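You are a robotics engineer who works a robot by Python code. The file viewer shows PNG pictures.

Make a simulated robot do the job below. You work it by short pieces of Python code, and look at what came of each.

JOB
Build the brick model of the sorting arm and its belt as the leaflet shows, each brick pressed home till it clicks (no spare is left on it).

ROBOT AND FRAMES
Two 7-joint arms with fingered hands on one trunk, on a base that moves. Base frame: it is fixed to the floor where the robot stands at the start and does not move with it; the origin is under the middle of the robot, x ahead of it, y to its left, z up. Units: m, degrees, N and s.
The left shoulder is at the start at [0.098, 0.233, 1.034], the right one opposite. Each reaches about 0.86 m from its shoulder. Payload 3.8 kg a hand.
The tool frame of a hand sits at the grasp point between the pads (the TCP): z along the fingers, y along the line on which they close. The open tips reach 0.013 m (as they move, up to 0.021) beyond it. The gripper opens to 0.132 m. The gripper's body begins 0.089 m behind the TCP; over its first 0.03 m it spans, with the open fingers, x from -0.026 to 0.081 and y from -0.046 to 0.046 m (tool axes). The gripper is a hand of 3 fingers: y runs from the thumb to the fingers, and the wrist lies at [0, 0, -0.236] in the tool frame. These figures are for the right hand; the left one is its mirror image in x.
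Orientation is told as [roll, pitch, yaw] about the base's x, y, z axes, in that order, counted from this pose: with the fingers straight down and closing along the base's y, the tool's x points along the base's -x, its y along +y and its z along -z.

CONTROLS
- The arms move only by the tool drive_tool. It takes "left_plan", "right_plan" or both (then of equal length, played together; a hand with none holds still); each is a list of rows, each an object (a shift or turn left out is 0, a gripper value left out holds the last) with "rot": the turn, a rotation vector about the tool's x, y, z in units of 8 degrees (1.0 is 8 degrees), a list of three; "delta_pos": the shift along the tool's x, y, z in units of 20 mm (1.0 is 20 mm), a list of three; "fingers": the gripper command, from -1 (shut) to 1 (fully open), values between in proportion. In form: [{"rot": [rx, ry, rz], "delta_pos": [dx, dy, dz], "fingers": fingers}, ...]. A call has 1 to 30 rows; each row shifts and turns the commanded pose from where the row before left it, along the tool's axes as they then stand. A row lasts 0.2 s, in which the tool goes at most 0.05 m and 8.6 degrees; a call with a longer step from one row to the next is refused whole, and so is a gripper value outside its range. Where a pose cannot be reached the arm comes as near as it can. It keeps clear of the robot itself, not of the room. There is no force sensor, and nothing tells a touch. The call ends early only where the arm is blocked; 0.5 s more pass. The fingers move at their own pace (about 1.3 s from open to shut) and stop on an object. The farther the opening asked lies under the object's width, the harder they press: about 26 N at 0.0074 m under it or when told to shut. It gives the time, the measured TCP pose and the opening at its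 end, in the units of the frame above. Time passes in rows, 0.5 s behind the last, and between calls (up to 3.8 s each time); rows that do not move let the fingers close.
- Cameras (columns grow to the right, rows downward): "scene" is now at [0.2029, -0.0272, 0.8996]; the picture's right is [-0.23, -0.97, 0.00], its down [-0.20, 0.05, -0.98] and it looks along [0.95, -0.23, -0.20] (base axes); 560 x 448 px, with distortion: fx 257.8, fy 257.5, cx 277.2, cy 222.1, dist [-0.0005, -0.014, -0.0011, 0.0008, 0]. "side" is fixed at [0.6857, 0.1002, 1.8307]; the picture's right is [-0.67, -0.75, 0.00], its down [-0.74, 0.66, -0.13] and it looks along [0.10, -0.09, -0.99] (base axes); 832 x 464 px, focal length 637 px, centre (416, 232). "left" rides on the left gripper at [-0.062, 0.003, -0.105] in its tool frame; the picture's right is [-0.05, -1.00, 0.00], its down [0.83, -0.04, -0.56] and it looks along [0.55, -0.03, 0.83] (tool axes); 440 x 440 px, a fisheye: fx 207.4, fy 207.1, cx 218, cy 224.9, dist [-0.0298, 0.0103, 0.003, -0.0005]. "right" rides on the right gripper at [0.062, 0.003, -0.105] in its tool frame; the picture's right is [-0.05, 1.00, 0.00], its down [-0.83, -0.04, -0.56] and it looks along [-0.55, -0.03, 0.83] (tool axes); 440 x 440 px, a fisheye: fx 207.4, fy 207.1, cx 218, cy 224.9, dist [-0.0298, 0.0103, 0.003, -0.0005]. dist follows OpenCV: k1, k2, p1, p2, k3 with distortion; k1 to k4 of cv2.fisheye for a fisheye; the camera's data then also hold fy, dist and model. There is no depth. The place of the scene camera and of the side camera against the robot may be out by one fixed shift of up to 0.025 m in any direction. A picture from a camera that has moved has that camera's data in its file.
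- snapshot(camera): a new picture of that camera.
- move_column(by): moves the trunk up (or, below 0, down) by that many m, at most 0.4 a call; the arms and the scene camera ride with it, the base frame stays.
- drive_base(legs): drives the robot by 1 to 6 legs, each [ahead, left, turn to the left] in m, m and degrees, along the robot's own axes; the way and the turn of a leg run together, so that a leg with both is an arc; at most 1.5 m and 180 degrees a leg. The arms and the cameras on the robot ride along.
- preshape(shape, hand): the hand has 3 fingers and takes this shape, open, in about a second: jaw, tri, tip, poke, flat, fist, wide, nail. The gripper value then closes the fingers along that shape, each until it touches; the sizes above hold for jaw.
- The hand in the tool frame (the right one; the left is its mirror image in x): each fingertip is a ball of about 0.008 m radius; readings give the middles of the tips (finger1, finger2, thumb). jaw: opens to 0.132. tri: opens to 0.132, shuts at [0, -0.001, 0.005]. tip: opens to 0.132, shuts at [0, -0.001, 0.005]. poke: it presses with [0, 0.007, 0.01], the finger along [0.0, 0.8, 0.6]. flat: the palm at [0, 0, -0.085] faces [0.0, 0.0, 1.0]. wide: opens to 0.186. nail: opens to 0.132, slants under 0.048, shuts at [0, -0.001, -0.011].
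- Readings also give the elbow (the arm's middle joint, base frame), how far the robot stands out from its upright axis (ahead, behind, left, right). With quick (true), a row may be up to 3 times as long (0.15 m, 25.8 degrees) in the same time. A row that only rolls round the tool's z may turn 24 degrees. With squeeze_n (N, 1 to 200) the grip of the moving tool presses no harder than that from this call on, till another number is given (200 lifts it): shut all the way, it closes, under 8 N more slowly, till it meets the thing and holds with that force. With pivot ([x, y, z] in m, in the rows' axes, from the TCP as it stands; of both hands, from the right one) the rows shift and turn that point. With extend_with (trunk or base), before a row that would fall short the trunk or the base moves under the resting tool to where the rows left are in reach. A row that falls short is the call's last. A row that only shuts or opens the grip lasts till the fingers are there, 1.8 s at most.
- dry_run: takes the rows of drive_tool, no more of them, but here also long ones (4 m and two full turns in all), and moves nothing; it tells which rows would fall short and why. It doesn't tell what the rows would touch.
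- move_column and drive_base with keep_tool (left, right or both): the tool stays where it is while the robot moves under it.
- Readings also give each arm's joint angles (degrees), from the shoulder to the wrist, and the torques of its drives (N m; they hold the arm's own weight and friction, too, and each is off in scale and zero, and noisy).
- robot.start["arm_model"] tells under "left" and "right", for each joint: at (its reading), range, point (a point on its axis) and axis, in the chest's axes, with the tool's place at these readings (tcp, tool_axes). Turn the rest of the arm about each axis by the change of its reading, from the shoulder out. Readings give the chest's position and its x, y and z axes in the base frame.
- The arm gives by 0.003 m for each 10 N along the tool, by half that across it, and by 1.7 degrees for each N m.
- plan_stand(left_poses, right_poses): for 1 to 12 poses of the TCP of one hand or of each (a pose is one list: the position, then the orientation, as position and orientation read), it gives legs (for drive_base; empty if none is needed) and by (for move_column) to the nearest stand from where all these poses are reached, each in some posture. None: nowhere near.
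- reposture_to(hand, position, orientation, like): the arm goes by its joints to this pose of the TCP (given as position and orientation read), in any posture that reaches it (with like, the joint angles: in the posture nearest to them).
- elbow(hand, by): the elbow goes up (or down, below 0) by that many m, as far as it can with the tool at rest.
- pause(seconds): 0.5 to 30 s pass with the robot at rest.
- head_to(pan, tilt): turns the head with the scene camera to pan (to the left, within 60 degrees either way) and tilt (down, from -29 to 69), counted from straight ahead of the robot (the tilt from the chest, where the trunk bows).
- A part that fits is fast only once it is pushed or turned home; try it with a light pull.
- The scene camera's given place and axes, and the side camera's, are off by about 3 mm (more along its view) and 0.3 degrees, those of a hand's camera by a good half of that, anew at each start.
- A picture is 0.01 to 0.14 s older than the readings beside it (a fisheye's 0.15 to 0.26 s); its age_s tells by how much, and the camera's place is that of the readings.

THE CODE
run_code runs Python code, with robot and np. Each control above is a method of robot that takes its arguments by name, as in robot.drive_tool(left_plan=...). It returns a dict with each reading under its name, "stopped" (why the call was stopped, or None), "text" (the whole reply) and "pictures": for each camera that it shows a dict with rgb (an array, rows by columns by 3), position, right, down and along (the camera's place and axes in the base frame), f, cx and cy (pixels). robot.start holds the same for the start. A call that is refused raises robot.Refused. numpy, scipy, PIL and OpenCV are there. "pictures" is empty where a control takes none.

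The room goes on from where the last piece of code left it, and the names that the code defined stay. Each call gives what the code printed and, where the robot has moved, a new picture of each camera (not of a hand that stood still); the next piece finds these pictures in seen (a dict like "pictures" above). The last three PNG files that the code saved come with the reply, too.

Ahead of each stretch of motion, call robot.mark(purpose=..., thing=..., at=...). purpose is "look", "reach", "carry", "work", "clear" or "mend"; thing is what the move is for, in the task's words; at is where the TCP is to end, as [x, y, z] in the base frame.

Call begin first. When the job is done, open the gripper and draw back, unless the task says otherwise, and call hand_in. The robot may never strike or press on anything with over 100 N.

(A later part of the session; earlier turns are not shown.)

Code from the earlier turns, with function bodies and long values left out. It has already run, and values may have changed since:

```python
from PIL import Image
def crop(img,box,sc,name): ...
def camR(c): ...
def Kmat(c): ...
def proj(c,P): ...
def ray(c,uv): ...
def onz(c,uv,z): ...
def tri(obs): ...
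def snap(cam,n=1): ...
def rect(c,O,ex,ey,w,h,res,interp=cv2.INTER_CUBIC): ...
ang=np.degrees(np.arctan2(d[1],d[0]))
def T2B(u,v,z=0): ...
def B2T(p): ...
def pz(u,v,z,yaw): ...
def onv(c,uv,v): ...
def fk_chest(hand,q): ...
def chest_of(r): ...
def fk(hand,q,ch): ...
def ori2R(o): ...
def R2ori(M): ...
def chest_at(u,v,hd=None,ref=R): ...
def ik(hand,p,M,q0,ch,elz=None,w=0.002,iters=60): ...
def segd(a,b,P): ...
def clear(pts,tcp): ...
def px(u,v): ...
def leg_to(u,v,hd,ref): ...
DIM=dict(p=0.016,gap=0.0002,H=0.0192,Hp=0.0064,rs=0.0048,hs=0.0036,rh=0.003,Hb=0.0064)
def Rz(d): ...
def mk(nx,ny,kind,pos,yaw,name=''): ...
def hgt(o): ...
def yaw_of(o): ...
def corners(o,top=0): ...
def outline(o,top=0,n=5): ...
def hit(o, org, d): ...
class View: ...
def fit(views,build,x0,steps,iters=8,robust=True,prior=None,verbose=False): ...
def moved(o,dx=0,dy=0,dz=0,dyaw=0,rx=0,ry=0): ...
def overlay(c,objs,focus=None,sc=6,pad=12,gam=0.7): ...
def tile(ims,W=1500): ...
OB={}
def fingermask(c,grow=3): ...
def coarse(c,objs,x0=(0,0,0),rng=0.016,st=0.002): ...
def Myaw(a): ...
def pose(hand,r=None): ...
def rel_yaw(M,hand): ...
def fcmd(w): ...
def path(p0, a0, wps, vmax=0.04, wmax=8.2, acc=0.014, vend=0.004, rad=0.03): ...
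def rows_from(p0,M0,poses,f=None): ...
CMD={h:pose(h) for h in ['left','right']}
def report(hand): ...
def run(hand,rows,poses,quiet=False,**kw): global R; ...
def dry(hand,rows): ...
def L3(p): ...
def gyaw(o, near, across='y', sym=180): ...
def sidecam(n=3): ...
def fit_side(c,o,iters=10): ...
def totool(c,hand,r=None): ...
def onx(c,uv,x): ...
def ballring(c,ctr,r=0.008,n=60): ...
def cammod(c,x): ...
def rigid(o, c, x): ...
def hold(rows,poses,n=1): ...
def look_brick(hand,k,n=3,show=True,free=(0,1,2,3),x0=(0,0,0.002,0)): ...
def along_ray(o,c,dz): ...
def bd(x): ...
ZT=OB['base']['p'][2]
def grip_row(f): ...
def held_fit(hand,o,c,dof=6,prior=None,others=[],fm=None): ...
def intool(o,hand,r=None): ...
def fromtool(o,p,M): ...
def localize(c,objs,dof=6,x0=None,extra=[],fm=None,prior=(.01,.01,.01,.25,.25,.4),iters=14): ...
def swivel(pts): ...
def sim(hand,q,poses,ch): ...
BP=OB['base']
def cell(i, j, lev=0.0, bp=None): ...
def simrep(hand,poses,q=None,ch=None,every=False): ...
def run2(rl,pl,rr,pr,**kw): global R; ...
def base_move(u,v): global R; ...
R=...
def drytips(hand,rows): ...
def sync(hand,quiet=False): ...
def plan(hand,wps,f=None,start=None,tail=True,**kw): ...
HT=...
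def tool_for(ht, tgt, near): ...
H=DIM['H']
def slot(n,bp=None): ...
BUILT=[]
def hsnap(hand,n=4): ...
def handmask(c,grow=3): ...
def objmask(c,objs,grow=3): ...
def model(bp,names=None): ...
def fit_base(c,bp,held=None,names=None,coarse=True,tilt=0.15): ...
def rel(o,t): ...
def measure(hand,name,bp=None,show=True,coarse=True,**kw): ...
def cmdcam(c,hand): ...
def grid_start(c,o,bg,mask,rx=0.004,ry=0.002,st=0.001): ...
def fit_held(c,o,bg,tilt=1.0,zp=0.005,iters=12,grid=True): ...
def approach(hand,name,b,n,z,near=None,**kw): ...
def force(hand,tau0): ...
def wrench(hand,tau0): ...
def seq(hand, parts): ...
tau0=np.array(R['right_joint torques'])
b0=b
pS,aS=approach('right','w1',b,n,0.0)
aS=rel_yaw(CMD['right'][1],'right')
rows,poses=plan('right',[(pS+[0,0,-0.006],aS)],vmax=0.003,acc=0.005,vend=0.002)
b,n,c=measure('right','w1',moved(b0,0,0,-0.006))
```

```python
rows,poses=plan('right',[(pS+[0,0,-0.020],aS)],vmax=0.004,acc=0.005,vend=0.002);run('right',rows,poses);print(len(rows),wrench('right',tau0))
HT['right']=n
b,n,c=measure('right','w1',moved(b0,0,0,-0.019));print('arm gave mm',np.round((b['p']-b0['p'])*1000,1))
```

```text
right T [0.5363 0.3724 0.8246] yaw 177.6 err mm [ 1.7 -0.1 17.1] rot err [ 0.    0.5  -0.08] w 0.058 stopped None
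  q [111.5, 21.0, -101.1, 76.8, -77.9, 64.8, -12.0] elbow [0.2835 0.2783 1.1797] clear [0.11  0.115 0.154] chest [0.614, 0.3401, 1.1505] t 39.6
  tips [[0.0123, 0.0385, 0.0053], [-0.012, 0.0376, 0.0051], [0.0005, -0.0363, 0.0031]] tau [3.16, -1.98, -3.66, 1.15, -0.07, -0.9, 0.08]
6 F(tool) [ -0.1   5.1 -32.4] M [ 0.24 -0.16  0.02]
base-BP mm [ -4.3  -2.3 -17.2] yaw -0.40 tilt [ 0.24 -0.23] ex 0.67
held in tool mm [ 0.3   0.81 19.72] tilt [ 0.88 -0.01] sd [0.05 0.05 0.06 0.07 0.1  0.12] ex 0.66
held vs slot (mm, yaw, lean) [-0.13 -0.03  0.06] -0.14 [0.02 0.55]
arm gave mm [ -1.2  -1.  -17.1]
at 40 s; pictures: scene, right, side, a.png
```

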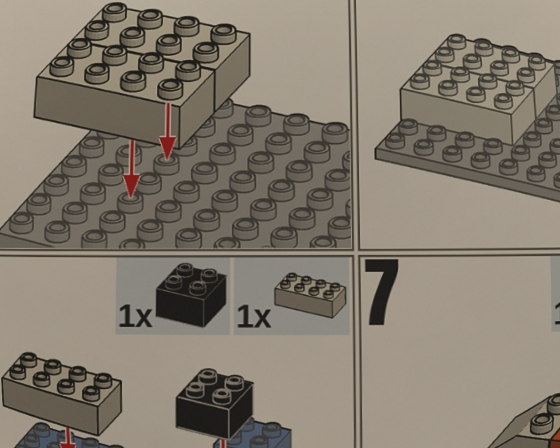

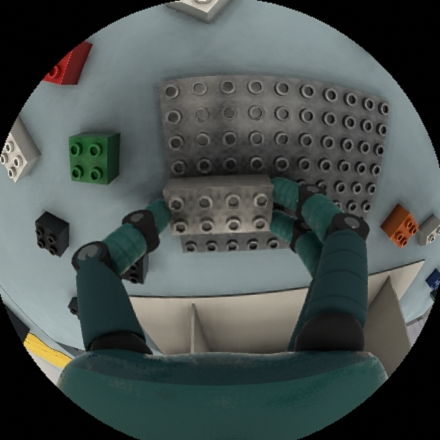

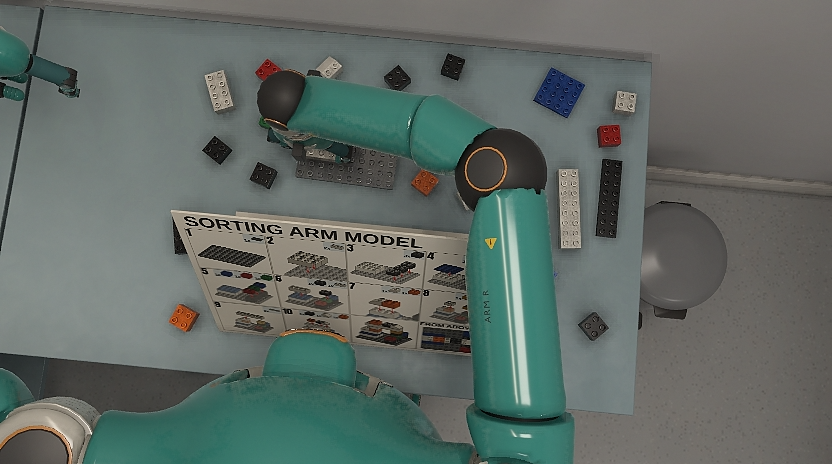

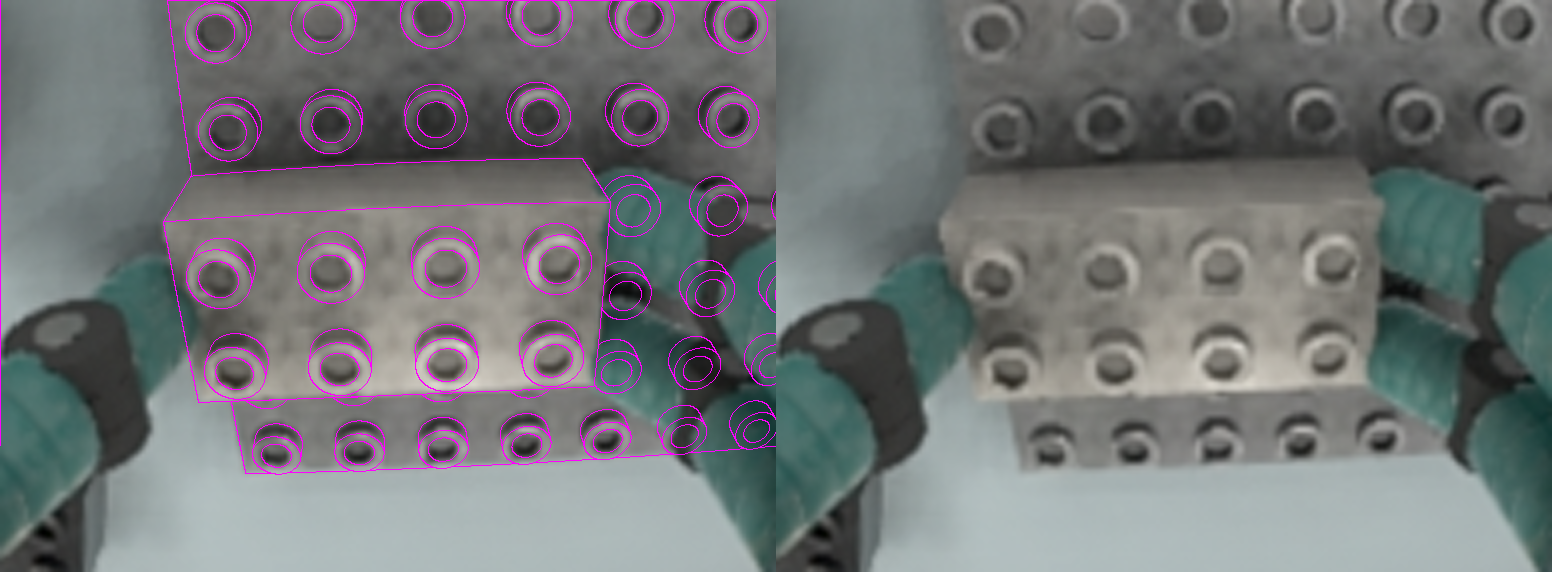

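```python
BUILT.append('w1');LOOSE=[k for k in OB if k not in ('base','wC')]
BPH={'right':dict(b0,M=Rz(yaw_of(b0))),'left':BP};OFF={'right':b0['p']-OB['base']['p'],'left':b0['p']-OB['base']['p']};BP=BPH['right'];OFF['right'][2]=0
OB['kspare']=mk(4,2,'b',T2B(0.725,0.215,ZT),ang+90,'kspare');LOOSE.append('kspare')
def spheres(hand,w):
    sx=1 if hand=='right' else -1;dy=np.interp(w,[0.0,0.028,0.048,0.08,0.132],[.017,.013,.009,.005,-.002]);S_=[]
    for x,sg in ((.012,1),(-.012,1),(0,-1)):
        t=np.array([x,sg*(w/2+0.008),0.007]);dip=t+[0,sg*dy,-np.sqrt(0.024**2-dy**2)];pip=dip+[0,sg*0.016,-0.029]
        S_+=[[*t,.0085],[*(t+dip)/2,.009],[*dip,.0125],[*(dip+pip)/2,.011],[*pip,.014],[*(pip+[0,0,-.02]),.014]]
    S_+=[[0,0,-.125,.047],[0,0,-.18,.045],[sx*.062,0,-.118,.024]];return np.array(S_)
def boxdist(o,P):
    q=(P-o['p'])@o['M'];h=hgt(o)+DIM['hs'];q=np.abs(q-[0,0,h/2])-[o['nx']*.008,o['ny']*.008,h/2]
    return np.linalg.norm(np.maximum(q,0),axis=-1)+np.minimum(q.max(-1),0)
LEAFALL=np.array([T2B(u,0.0665+s*0.15,0.803+s*0.267) for u in np.linspace(0.239,0.66,60) for s in np.linspace(0,1,40)]+[T2B(u,v,ZT+.003) for u in np.linspace(.239,.66,40) for v in np.linspace(.07,.262,20)]+[T2B(u,0.255-s*0.09,ZT+s*0.18) for u in (.31,.59) for s in np.linspace(0,1,20)])
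from scipy.spatial import cKDTree
LT=cKDTree(LEAFALL)
def handclear(hand,poses,w,skip=(),held=None,thr=0.008):
    Sp=spheres(hand,w)
    if held is not None: Sp=np.r_[Sp,np.c_[outline(held),np.zeros(40)]]
    ps=[poses[0]]
    for a,b_ in zip(poses[:-1],poses[1:]): ps+=[((a[0]+b_[0])/2,b_[1]),b_]
    P=np.concatenate([Sp[:,:3]@M.T+p for p,M in ps]);r=np.tile(Sp[:,3],len(ps));out={}
    for k,o in [(k,moved(OB[k],*OFF[hand])) for k in LOOSE]+[(n,slot(n,BPH[hand])) for n in BUILT]+[('base',BPH[hand])]:
        if k not in skip: out[k]=(boxdist(o,P)-r).min()
    out['leaf']=(LT.query(P)[0]-r).min();out['wall']=(0.585-B2T(P)[:,1]-r).min()
    print('  hand clear mm:',{k:round(v*1000,1) for k,v in out.items() if v<(thr if k not in('leaf','wall') else 0.03)});return out
def top_z(): return max([cell(0,0)[2]]+[slot(n)['p'][2]+hgt(slot(n)) for n in BUILT]+[ZT+H])+DIM['hs']
def release_parts(hand,n,b,name,w_open,up):
    # unload to where the brick sits unstrained, open a little, rise
    p,M=CMD[hand];a=rel_yaw(M,hand);z0=slot(name,BPH[hand])['p'][2]+n['p'][2]+0.0005;p0=np.r_[p[:2],z0]
    return [('m',[(p0,a)],dict(vmax=0.01,acc=0.01,vend=0.006,tail=False)),('g',fcmd(w_open))],p0,a
def chain(hand,first,wps,f=None,**kw):
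    rows,poses=seq(hand,first) if first else ([],[])
    r_,p_=plan(hand,wps,f=f,start=poses[-1] if poses else None,**kw);return rows+r_,poses+p_,p_
o=moved(OB['wB'],*OFF['right']);ag=gyaw(o,170,'x');print(ag)
parts,p0,a0=release_parts('right',n,b,'w1',0.078,0.04)
rows,poses,pm=chain('right',parts,[(p0+[0,0,0.05],a0),(o['p']+[0,0,0.075],ag),(o['p']+[0,0,0.052],ag)],f=fcmd(0.08))
simrep('right',poses);handclear('right',pm,0.078);
```

```text
157.01135726093042
right 16 rows; min clear [104. 111. 155.] end [166. 151. 225.] max e 0.0 end elbow [0.1093 0.2469 1.2086] swivel 28 q [ 108.   52. -104.   85.  -76.   64.  -16.] margin [ 55.  44.  43.  57.  86.  47. 156.]
  hand clear mm: {'w1': np.float64(6.2)}
at 40 s; pictures: none, as the robot has not moved
```

```python
def look_brick(hand,k,n=3,o=None,others=None):
    c=hsnap(hand,n);o=o or moved(OB[k],*OFF[hand]);fm=handmask(c,3)
    bg=[moved(OB[j],*OFF[hand]) for j in LOOSE if j!=k and np.linalg.norm(OB[j]['p']-o['p'])<0.09]
    v=View(c,[o],mask=fm,sig=1.5,hp=5,ss=2,pad=14);x,s_,ex=fit([v],lambda x:[moved(o,x[0],x[1],0,x[2])]+bg,[0,0,0],[.001,.001,1.5],iters=8,robust=False)
    o0=moved(o,x[0],x[1],0,x[2]);o0=grid_start(c,o0,bg,fm,rx=0.003,ry=0.001);v=View(c,[o0],mask=fm)
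    x,s_,ex=fit([v],lambda x:[moved(o0,*x)]+bg,[0,0,0,0],[.0004,.0004,.0004,.7],iters=15);oh=moved(o0,*x)
    print(k,'seen-expected mm',np.round((oh['p']-o['p'])*1000,1),'dyaw %.2f'%((yaw_of(oh)-yaw_of(o)+180)%360-180),'ex',ex,'z',round(oh['p'][2],4))
    Image.fromarray(tile(list(overlay(c,[oh],sc=4)))).save('a.png')
    return oh,c
def release_and_go(hand,parts,wps,f,thing_done,thing_next,at_next,**kw):
    rows,poses=seq(hand,parts);robot.mark(purpose="clear",thing=thing_done,at=L3(poses[-1][0]));run(hand,rows,poses,quiet=True)
    rows,poses=plan(hand,wps,f=f,**kw);robot.mark(purpose="reach",thing=thing_next,at=L3(at_next));run(hand,rows,poses)
release_and_go('right',parts,[(p0+[0,0,0.05],a0),(o['p']+[0,0,0.075],ag),(o['p']+[0,0,0.052],ag)],fcmd(0.08),"white 2x4 brick (step 2)","second white 2x4 brick (step 2)",o['p']+[0,0,0.023])
oh,c=look_brick('right','wB')
```

```text
right T [0.3003 0.4416 0.8514] yaw 156.9 err mm [-0.3 -0.6  0.9] rot err [-0.1  -0.1   0.11] w 0.0791 stopped None
  q [108.4, 52.2, -104.6, 85.2, -75.8, 64.3, -16.2] elbow [0.1094 0.2459 1.2122] clear [0.166 0.152 0.224] chest [0.615, 0.3395, 1.1504] t 45.1
  tips [[0.0121, 0.0478, 0.0053], [-0.0122, 0.0483, 0.0053], [-0.0004, -0.0484, 0.0038]] tau [16.75, 4.67, 4.29, -1.0, -0.11, 0.08, 0.06]
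wB seen-expected mm [2.1 2.2 0.5] dyaw 0.07 ex [0.72] z 0.799
at 45 s; pictures: scene, right, side, a.png
```

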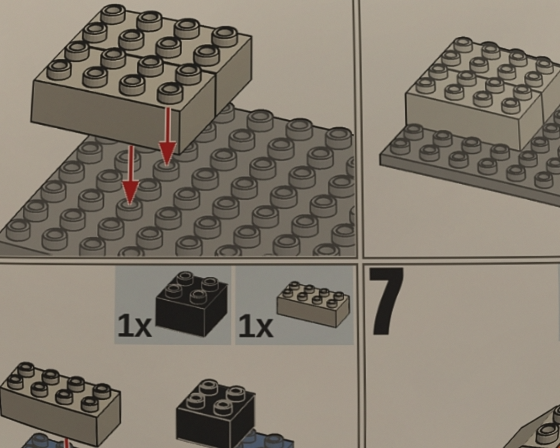

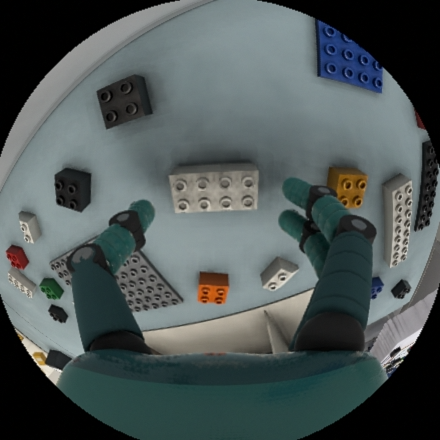

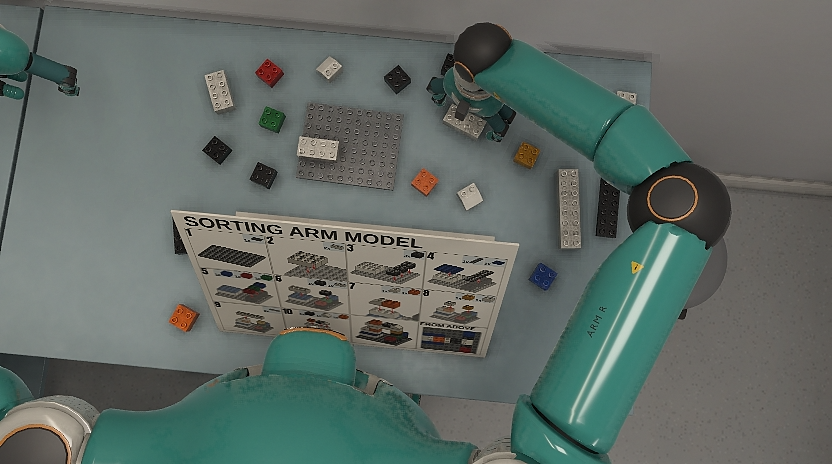

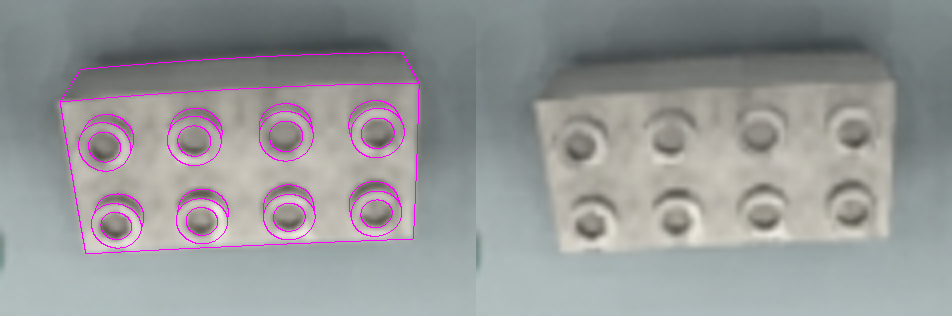

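```python
def grasp_plan(hand,oh,ag,gz=0.0235,off=(0,-0.001),z=None):
    M=Myaw(ag);g=np.r_[oh['p'][:2],(oh['p'][2] if z is None else z)+gz]-M@[off[0],off[1],0]
    rows,poses=seq(hand,[('m',[(g,ag)],dict(vmax=0.015,acc=0.007,vend=0.002,tail=False)),('g',-1)])
    n=dict(oh);n['p']=np.array([off[0],off[1],gz-0.0007]);n['M']=M.T@oh['M'];return rows,poses,g,n
def carry_plan(hand,start,n,name,near,hov=0.012,side=(0,0),via=[],lift=None):
    t=slot(name,BPH[hand]);p,a=tool_for(n,t,near);p=p+BPH[hand]['M']@[side[0],side[1],0];g=start[0];a0=rel_yaw(start[1],hand)
    zc=max(top_z()+0.022+n['p'][2],p[2]+0.04) if lift is None else lift
    wps=[(np.r_[g[:2],zc],a0)]+[(np.r_[v[:2],zc],a0+(a-a0)*(i+1)/(len(via)+1)) for i,v in enumerate(via)]+[(np.r_[p[:2],zc],a),(p+[0,0,hov],a)]
    rows,poses=plan(hand,wps,start=start,rad=0.022);return rows,poses,p,a
def pick_and_carry(hand,k,oh,ag,name,near,label,w,gz=0.0235,off=(0,-0.001),go=True,z=None,sq={},**kw):
    r1,p1,g,n=grasp_plan(hand,oh,ag,gz,off,z);r2,p2,p,a=carry_plan(hand,p1[-1],n,name,near,**kw)
    c1=handclear(hand,p1,w+0.016,skip=[k]);q,cl_=simrep(hand,p1+p2);c2=handclear(hand,p2,w-0.004,skip=[k],held=n)
    if not go or cl_[:2].min()<0.08 or min(c1.values())<0 or min(c2.values())<0.0005: print('NOT RUN');return False
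    robot.mark(purpose="reach",thing=label,at=L3(g));run(hand,r1,p1,quiet=True,**sq);print('width',R[hand+'_width'])
    if R['stopped'] or not (w-0.010<R[hand+'_width']<w+0.003): print('GRASP DOUBTFUL');return False
    HT[hand]=n;LOOSE.remove(k)
    robot.mark(purpose="carry",thing=label,at=L3(p));run(hand,r2,p2);return not R['stopped']
if pick_and_carry('right','wB',oh,gyaw(oh,160,'x'),'w2',180,"second white 2x4 brick (step 2)",0.064,off=(-0.0015,-0.001),side=(0,0.004)):
    b,n,c=measure('right','w2')
```

```text
hand clear mm: {}
right 18 rows; min clear [107. 122. 193.] end [107. 122. 193.] max e 0.0 end elbow [0.2871 0.2738 1.179 ] swivel 25 q [ 111.   20. -100.   67.  -75.   68.  -20.] margin [ 56.  43.  42.  59.  87.  45. 152.]
  hand clear mm: {'w1': np.float64(4.0), 'base': np.float64(8.0)}
width 0.0573
right T [0.5333 0.4079 0.8412] yaw 177.5 err mm [-0.6  1.   1.6] rot err [0.2  0.   0.01] w 0.0572 stopped None
  q [111.1, 19.8, -99.8, 67.6, -74.5, 68.0, -20.3] elbow [0.2849 0.2747 1.1814] clear [0.108 0.123 0.192] chest [0.6148, 0.3396, 1.1508] t 50.6
  tips [[0.0118, 0.0348, 0.0044], [-0.0123, 0.0364, 0.0048], [0.0007, -0.0378, 0.0043]] tau [17.19, 4.83, 3.86, -1.55, -0.13, -0.06, 0.16]
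base-BP mm [-0.2 -1.3 -1.2] yaw 0.15 tilt [-0.06  0.  ] ex 0.76
held in tool mm [-2.01 -1.37 23.45] tilt [0.37 0.52] sd [0.05 0.05 0.06 0.07 0.09 0.12] ex 0.7
held vs slot (mm, yaw, lean) [-1.32  2.74 12.5 ] -0.02 [0.47 0.41]
at 51 s; pictures: scene, right, side, a.png
```

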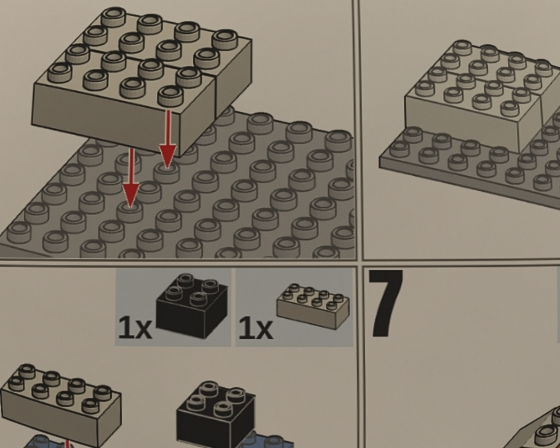

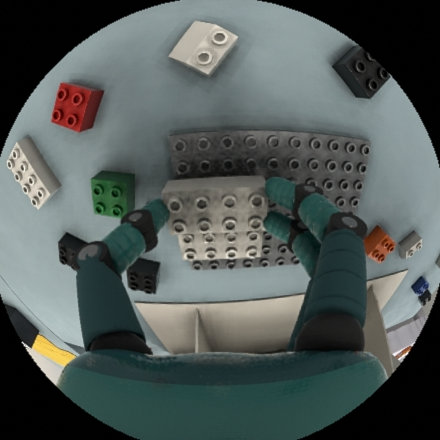

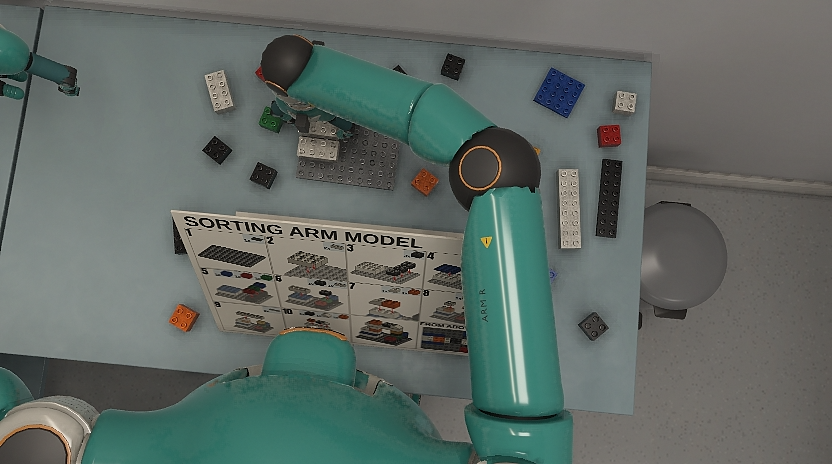

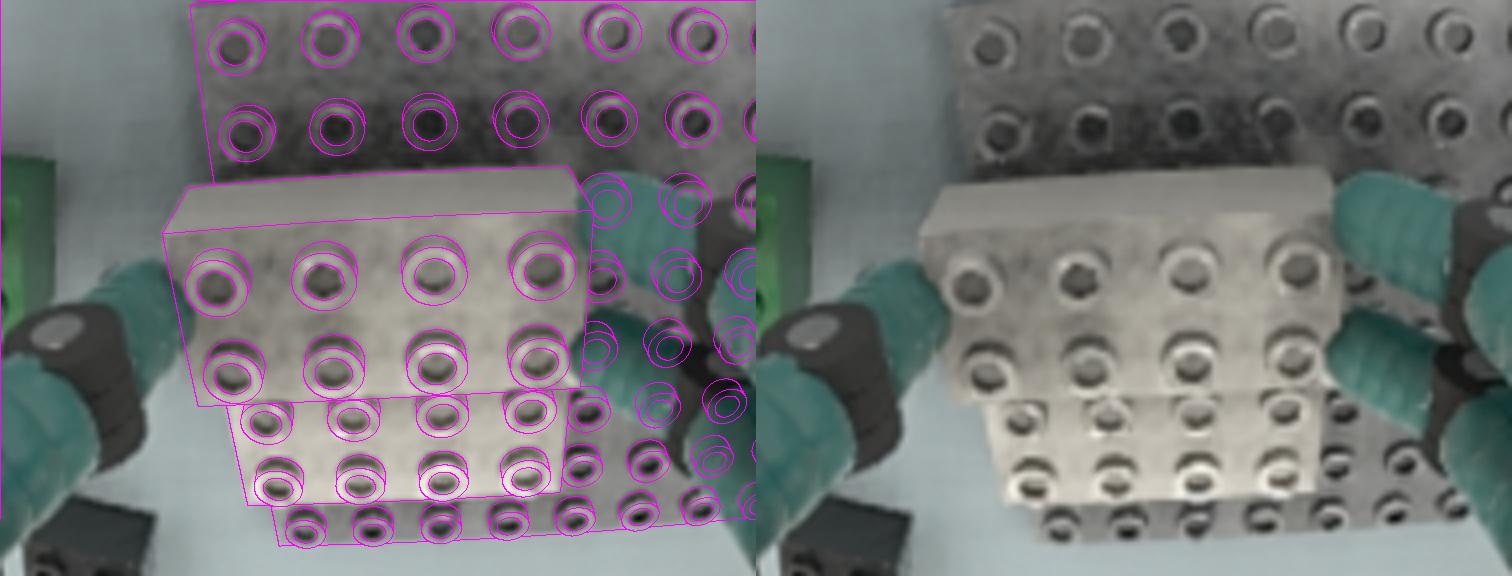

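```python
def seat(hand,name,b,n,label,depth=0.020,bias=(0,0),meas=True,zal=0.007,**mk_):
    global tau0,b0,pS,aS
    tau0=np.array(R[hand+'_joint torques']);b0=b;BPH[hand]=dict(b,M=Rz(yaw_of(b)))
    pS,aS=approach(hand,name,b,n,0.0);pS=pS+b['M']@[bias[0],bias[1],0]
    rows,poses=seq(hand,[('m',[(pS+[0,0,zal],aS)],dict(vmax=0.005,acc=0.005,vend=0.002,tail=False))])
    zs=[zal-0.0015,zal-0.0035,zal-0.006];zs+=list(np.linspace(zs[-1],-depth,int(np.ceil((zs[-1]+depth)/0.0045))+1)[1:]);zs[-1]+=0.0004;zs+=[-depth]
    p2=[(pS+[0,0,z],Myaw(aS)) for z in zs];rows+=rows_from(*poses[-1],p2);poses+=p2
    robot.mark(purpose="work",thing="press home: "+label,at=L3(pS));run(hand,rows,poses);print(len(rows),'rows',wrench(hand,tau0))
    if meas: return after(hand,name,n,**mk_)
def after(hand,name,n,slip=0.002,**mk_):
    # under load the arm gives, so start the fit from the measured deflection
    dz=pose(hand)[0][2]-CMD[hand][0][2];HT[hand]=dict(n,p=n['p']-[0,0,slip])
    b,n,c=measure(hand,name,moved(b0,0,0,-dz),**mk_);print('arm gave mm',np.round((b['p']-b0['p'])*1000,1));return b,n,c
b,n,c=seat('right','w2',b,n,"second white 2x4 brick (step 2)",depth=0.022,bias=(0,0.0001))
```

```text
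right T [0.5351 0.4067 0.8242] yaw 177.4 err mm [ 2.6  2.  19.1] rot err [0.1  0.5  0.12] w 0.0572 stopped None
  q [109.5, 18.6, -100.4, 66.4, -75.9, 66.7, -20.2] elbow [0.2952 0.2754 1.168 ] clear [0.1   0.112 0.189] chest [0.6127, 0.3412, 1.1509] t 53.2
  tips [[0.012, 0.0368, 0.0046], [-0.0121, 0.0372, 0.0041], [-0.0003, -0.0376, 0.0032]] tau [1.16, -0.34, -4.03, 1.43, -0.4, -0.88, 0.19]
12 rows F(tool) [ -0.3   1.8 -35.1] M [-0.23 -0.48 -0.03]
base-BP mm [ -2.8  -1.4 -18.1] yaw 0.25 tilt [ 0.23 -0.29] ex 0.78
held in tool mm [-4.55 -0.94 18.87] tilt [3.98 1.01] sd [0.08 0.08 0.11 0.14 0.17 0.22] ex 0.28
held vs slot (mm, yaw, lean) [-1.59 -0.75 -0.42] -0.62 [1.02 3.6 ]
arm gave mm [ -2.6  -0.1 -16.9]
at 53 s; pictures: scene, right, side, a.png
```

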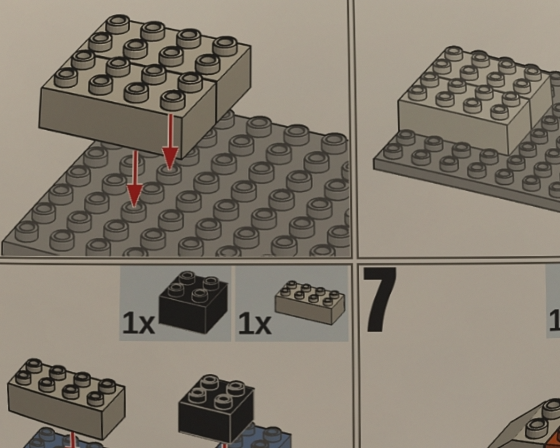

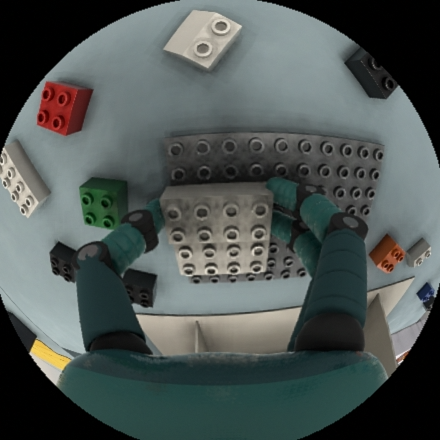

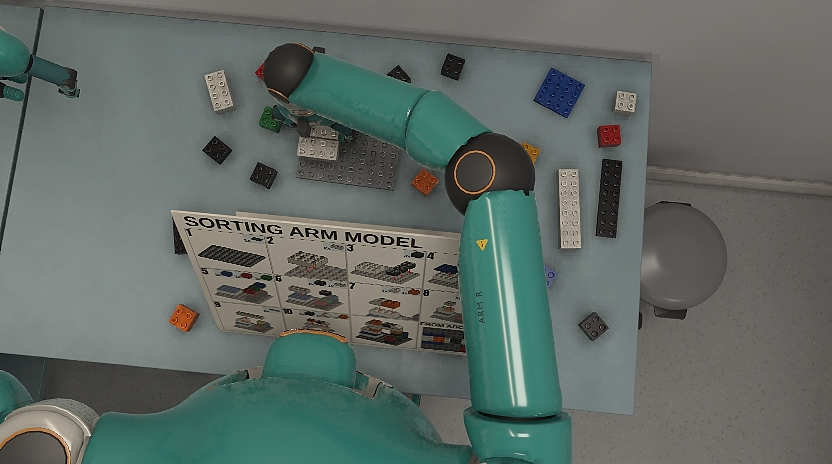

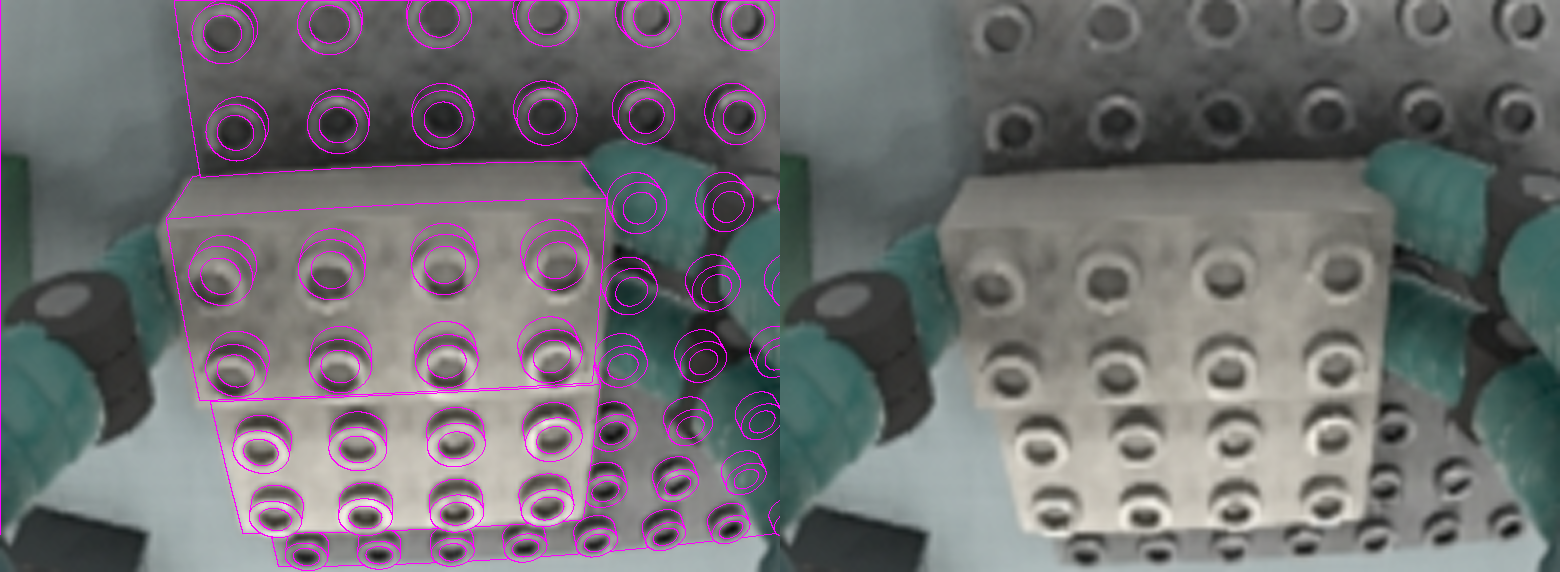

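```python
def fit_held3(c,o,bg,dzs=(-.006,-.004,-.002,0,.002),**kw):
    M=c['tool'][1];out=[]
    for dz in dzs:
        o1=grid_start(c,moved(o,*(M@[0,0,dz])),bg,handmask(c,2),rx=0.005,ry=0.002)
        v=View(c,[o],mask=handmask(c,2),ss=2);out.append((np.sum(v.res([o1]+bg)[0]**2),dz,o1))
    out.sort(key=lambda t:t[0]);res_=[fit_held(c,t[2],bg,grid=False,**kw) for t in out[:2]]
    return max(res_,key=lambda t:t[2])
p,M=CMD['right'];o,s2,e2=fit_held3(c,fromtool(HT['right'],p,M),model(b),tilt=3)
print(e2,M.T@(o['p']-p),rel(o,slot('w2',b)))
im,raw=overlay(c,model(b)+[o],focus=[o,slot('w1',b)],sc=6,pad=14);Image.fromarray(tile([im,raw],1800)).save('a.png')
for r_,p_ in zip(range(20),[0]): pass
print(pS,aS,b0['p'])
```

```text
0.74 [-0.0031 -0.0005  0.0146] (array([-1.15,  0.67,  3.84]), np.float64(-0.13), array([-0.35,  0.88]))
[0.9968 0.0149 0.8271] 177.52584645776227 [ 0.9496 -0.0016  0.7972]
at 53 s; pictures: a.png
```

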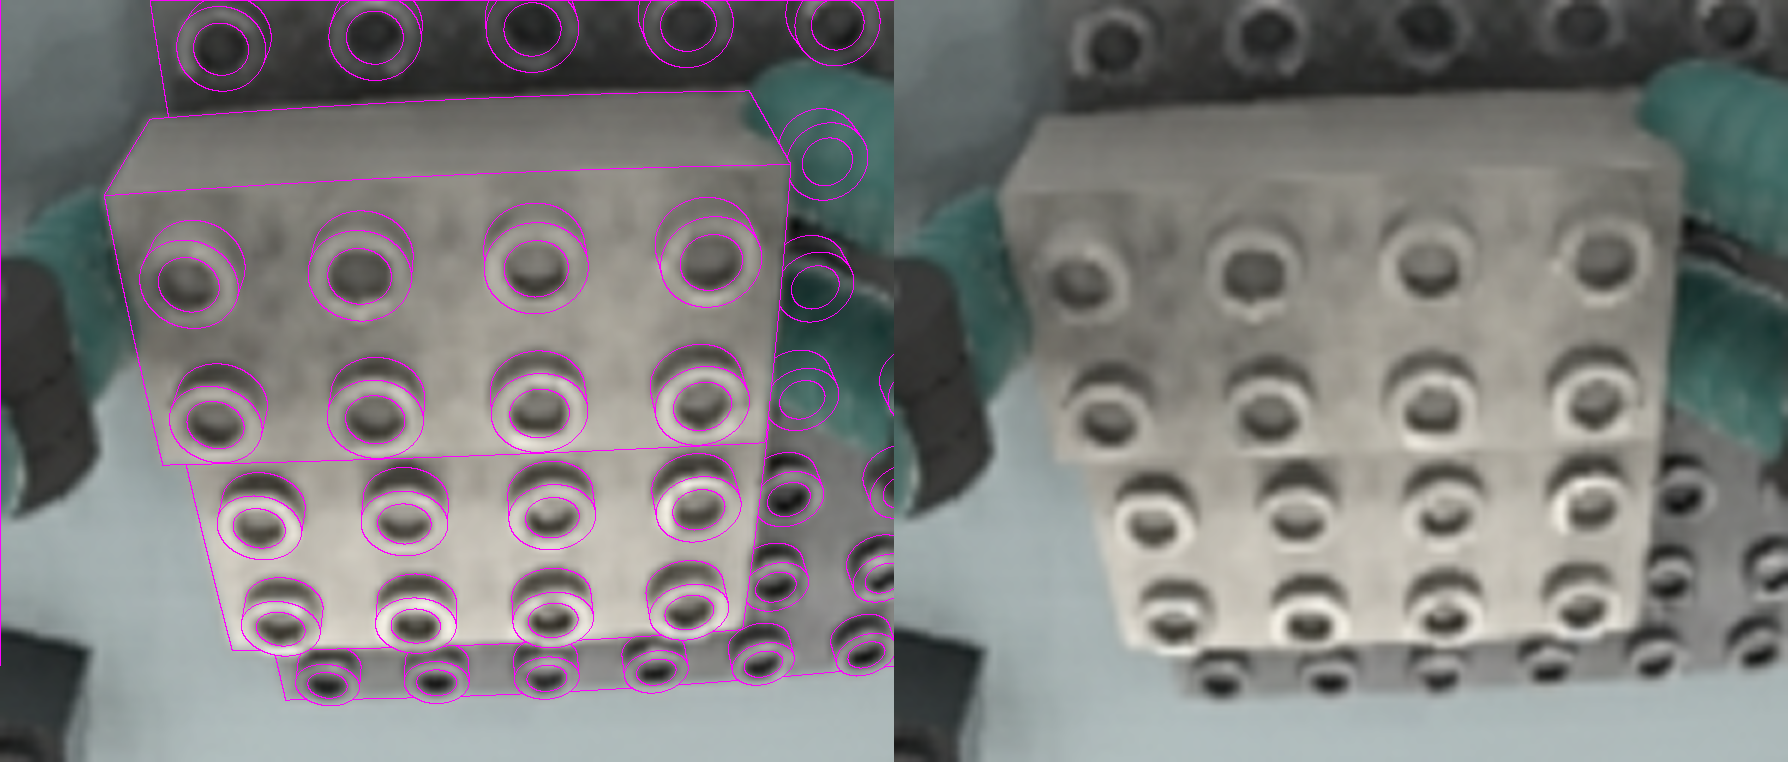

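```python
gave=b0['p']-b['p'];ow=dict(o,p=o['p']+gave)   # brick in the unloaded frame
p,M=CMD['right'];a=rel_yaw(M,'right');p_un=p+gave+[0,0,0.0005]
nn=dict(o,p=np.array([-0.0015,-0.001,0.0232]),M=M.T@slot('w2',b0)['M']);g=ow['p']-M@nn['p']
t=slot('w2',b0);p_al=t['p']-M@nn['p']+[0,0,0.0058]+b0['M']@[0,0.0002,0]
print(B2T(p_un),B2T(g),B2T(p_al))
robot.mark(purpose="mend",thing="second white 2x4 brick (step 2): grip anew and line up",at=L3(p_al))
rows,poses=seq('right',[('m',[(p_un,a)],dict(vmax=0.01,acc=0.008,tail=False)),('g',fcmd(0.072)),('m',[(g,a)],dict(vmax=0.005,tail=False)),('g',-1),('m',[(g+[0,0,0.002],a),(p_al,a)],dict(vmax=0.002,rad=0.001))])
run('right',rows,poses);HT['right']=nn
b,n,c=measure('right','w2',b0)
```

```text
[0.5338 0.4081 0.8224] [0.5334 0.4065 0.8305] [0.5322 0.406  0.8326]
right T [0.5337 0.4067 0.8343] yaw 177.5 err mm [1.6 0.4 1.7] rot err [0.1  0.   0.02] w 0.0573 stopped None
  q [110.5, 19.8, -99.8, 68.2, -75.3, 67.5, -19.7] elbow [0.2856 0.2726 1.1799] clear [0.105 0.12  0.19 ] chest [0.6161, 0.3393, 1.1506] t 57.2
  tips [[0.012, 0.0368, 0.0046], [-0.0117, 0.0369, 0.0052], [0.0, -0.0368, 0.0037]] tau [16.88, 4.84, 3.79, -0.99, -0.21, 0.04, 0.13]
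base-BP mm [-1.5 -1.5 -1.4] yaw 0.21 tilt [-0.12  0.02] ex 0.77
held in tool mm [-1.2  -0.19 23.11] tilt [ 0.53 -0.28] sd [0.05 0.05 0.07 0.07 0.1  0.13] ex 0.74
held vs slot (mm, yaw, lean) [-0.31  1.26  6.05] -0.06 [-0.35  0.62]
at 57 s; pictures: scene, right, side, a.png
```

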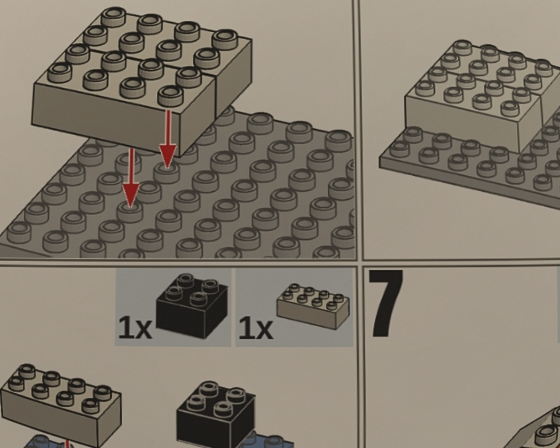

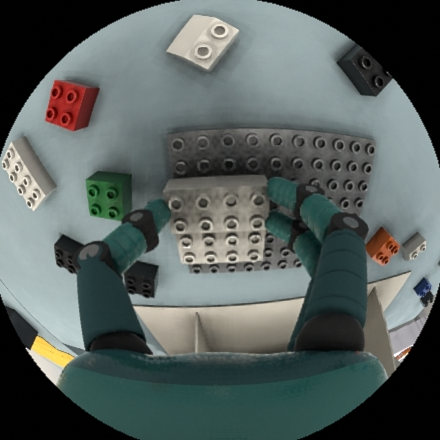

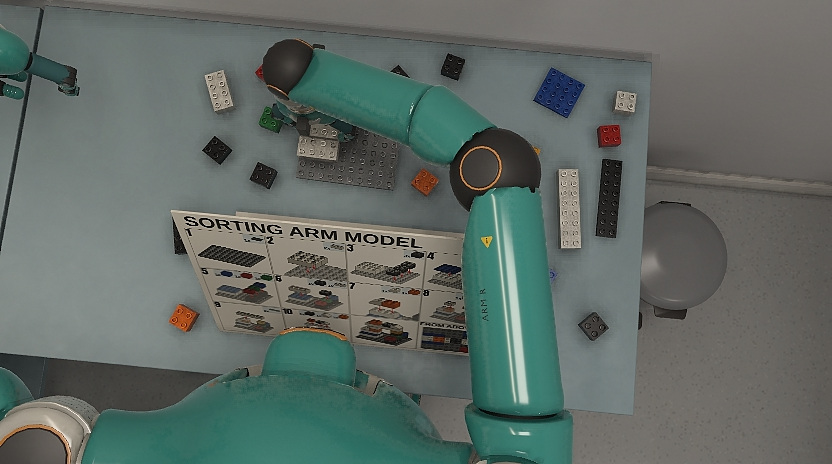

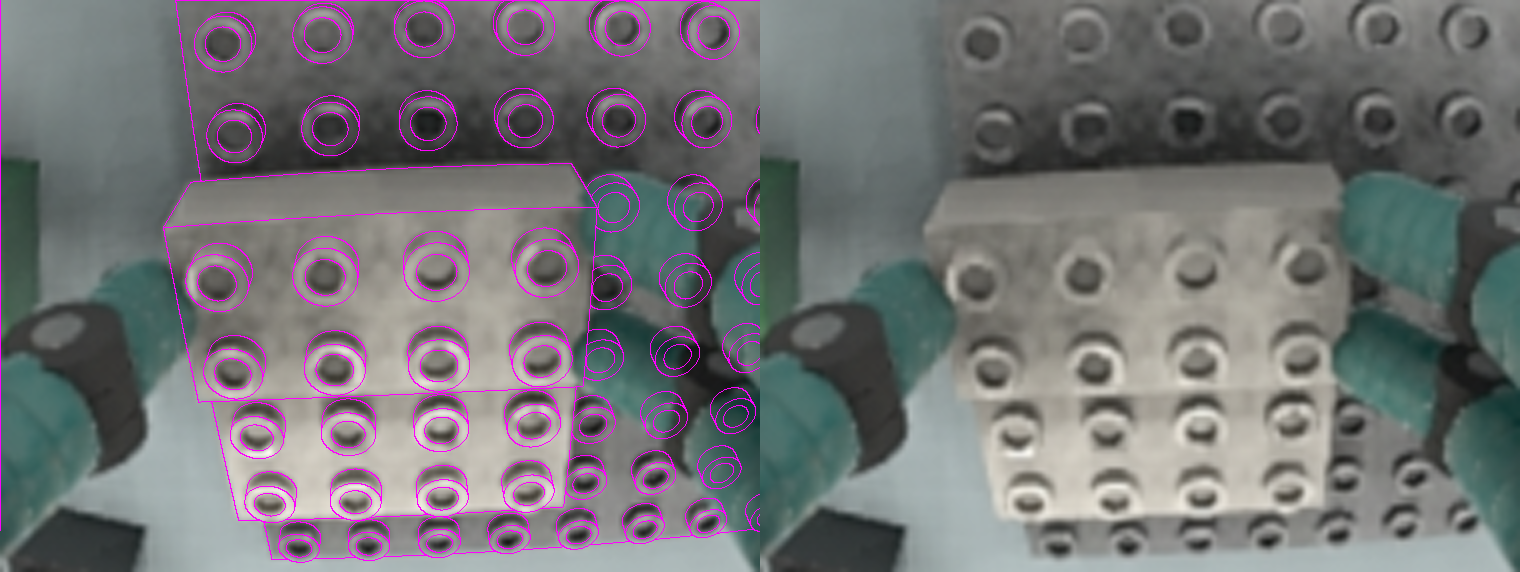

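```python
def nudge(hand,name,b,n,z,gain=1.0,bias=(0,0),**mk_):
    p,a=approach(hand,name,b,n,z);p=p+b['M']@[bias[0],bias[1],0];p0=CMD[hand][0];p[:2]=p0[:2]+gain*(p-p0)[:2]
    rows,poses=plan(hand,[(p,a)],vmax=0.006,acc=0.005,vend=0.002);run(hand,rows,poses,quiet=True);print('step',np.round(b['M'].T@(p-p0)*1000,2),len(rows),'rows')
    return measure(hand,name,b,**mk_)
b,n,c=nudge('right','w2',b,n,0.0052)
```

```text
step [ 0.3  -1.25 -0.85] 3 rows
base-BP mm [-1.3 -1.3 -1.3] yaw 0.27 tilt [-0.17  0.09] ex 0.75
held in tool mm [-1.23 -0.16 23.18] tilt [ 0.54 -0.35] sd [0.05 0.05 0.07 0.07 0.1  0.13] ex 0.73
held vs slot (mm, yaw, lean) [0.35 0.12 4.99] -0.01 [-0.42  0.72]
at 58 s; pictures: scene, side, a.png
```

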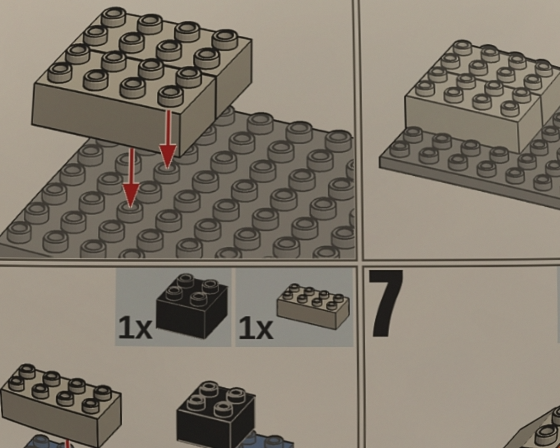

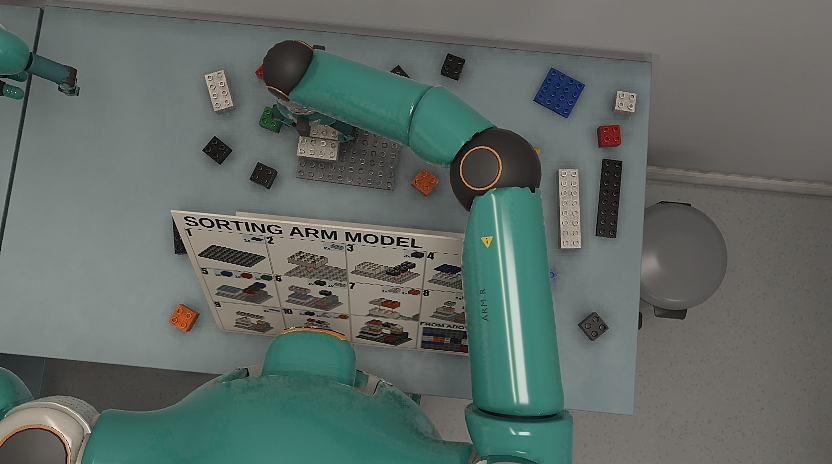

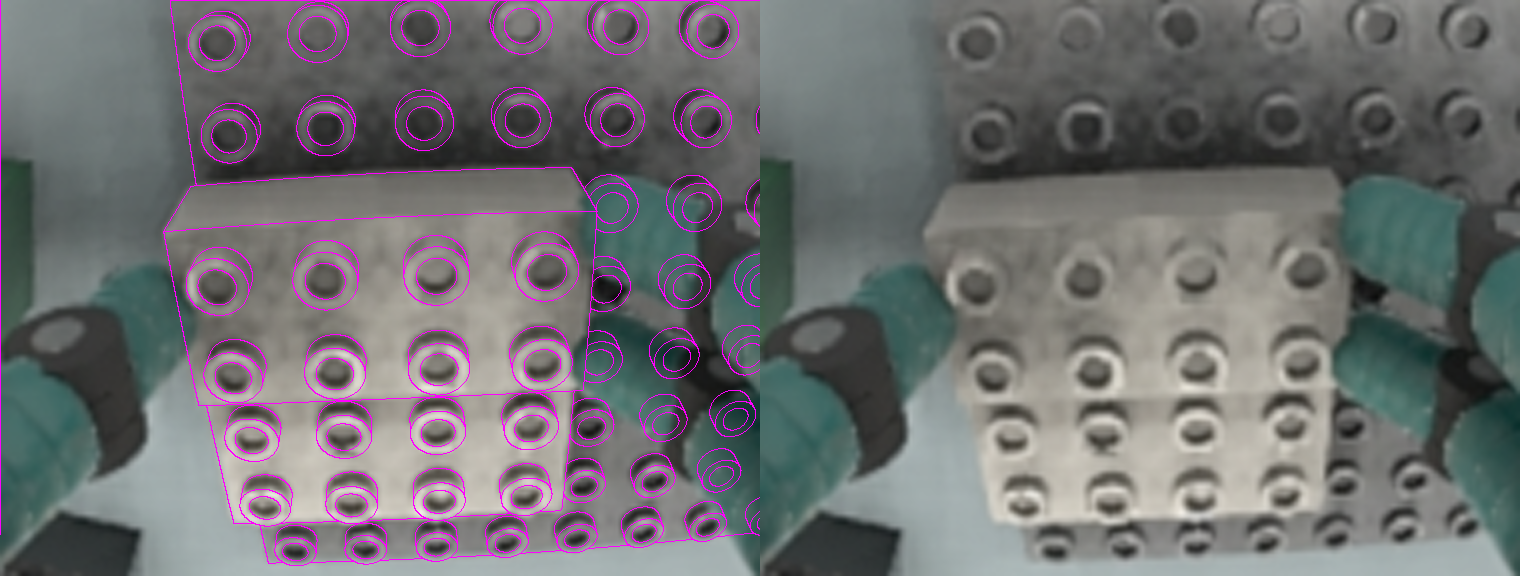

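```python
def engage(hand,name,b,n,label,zs=(0.0035,0.002,0.0005,-0.001,-0.002),gain=0.7,meas=True):
    global tau0,b0,pS,aS
    tau0=np.array(R[hand+'_joint torques']);b0=b;BPH[hand]=dict(b,M=Rz(yaw_of(b)))
    pS,aS=approach(hand,name,b,n,0.0);p0=CMD[hand][0];pS[:2]=p0[:2]+gain*(pS-p0)[:2]
    poses=[(pS+[0,0,z],Myaw(aS)) for z in zs];rows=rows_from(*CMD[hand],poses)
    robot.mark(purpose="work",thing="press home: "+label,at=L3(pS));run(hand,rows,poses,quiet=True);print(len(rows),'rows',wrench(hand,tau0),'read-cmd',np.round((pose(hand)[0]-CMD[hand][0])*1000,1))
    if meas: return after(hand,name,n,slip=0.0005 if zs[-1]>-0.006 else 0.002)
def press(hand,name,n,depth,step=0.004,meas=True,shift=(0,0,0)):
    z0=CMD[hand][0][2]-pS[2];zs=list(np.linspace(z0,-depth,int(np.ceil((z0+depth)/step))+1)[1:]);zs[-1]+=0.0004;zs+=[-depth]
    poses=[(pS+[0,0,z]+np.array(shift)*(i+1)/len(zs),Myaw(aS)) for i,z in enumerate(zs)];rows=rows_from(*CMD[hand],poses);run(hand,rows,poses,quiet=True);print(len(rows),'rows',wrench(hand,tau0),'read-cmd',np.round((pose(hand)[0]-CMD[hand][0])*1000,1),'w',R[hand+'_width'])
    if meas: return after(hand,name,n)
b,n,c=engage('right','w2',b,n,"second white 2x4 brick (step 2)")
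```

```text
5 rows F(tool) [ -2.    2.9 -10.8] M [ 0.4   0.14 -0.04] read-cmd [-0.7  0.1  6.8]
base-BP mm [-1.3 -1.3 -6. ] yaw 0.15 tilt [-0.08  0.03] ex 0.77
held in tool mm [-1.47 -0.11 22.71] tilt [ 1.03 -0.05] sd [0.05 0.05 0.06 0.07 0.1  0.12] ex 0.75
held vs slot (mm, yaw, lean) [ 0.09 -0.34  3.22] 0.07 [-0.09  1.1 ]
arm gave mm [-0.  -0.  -4.7]
at 59 s; pictures: scene, side, a.png
```

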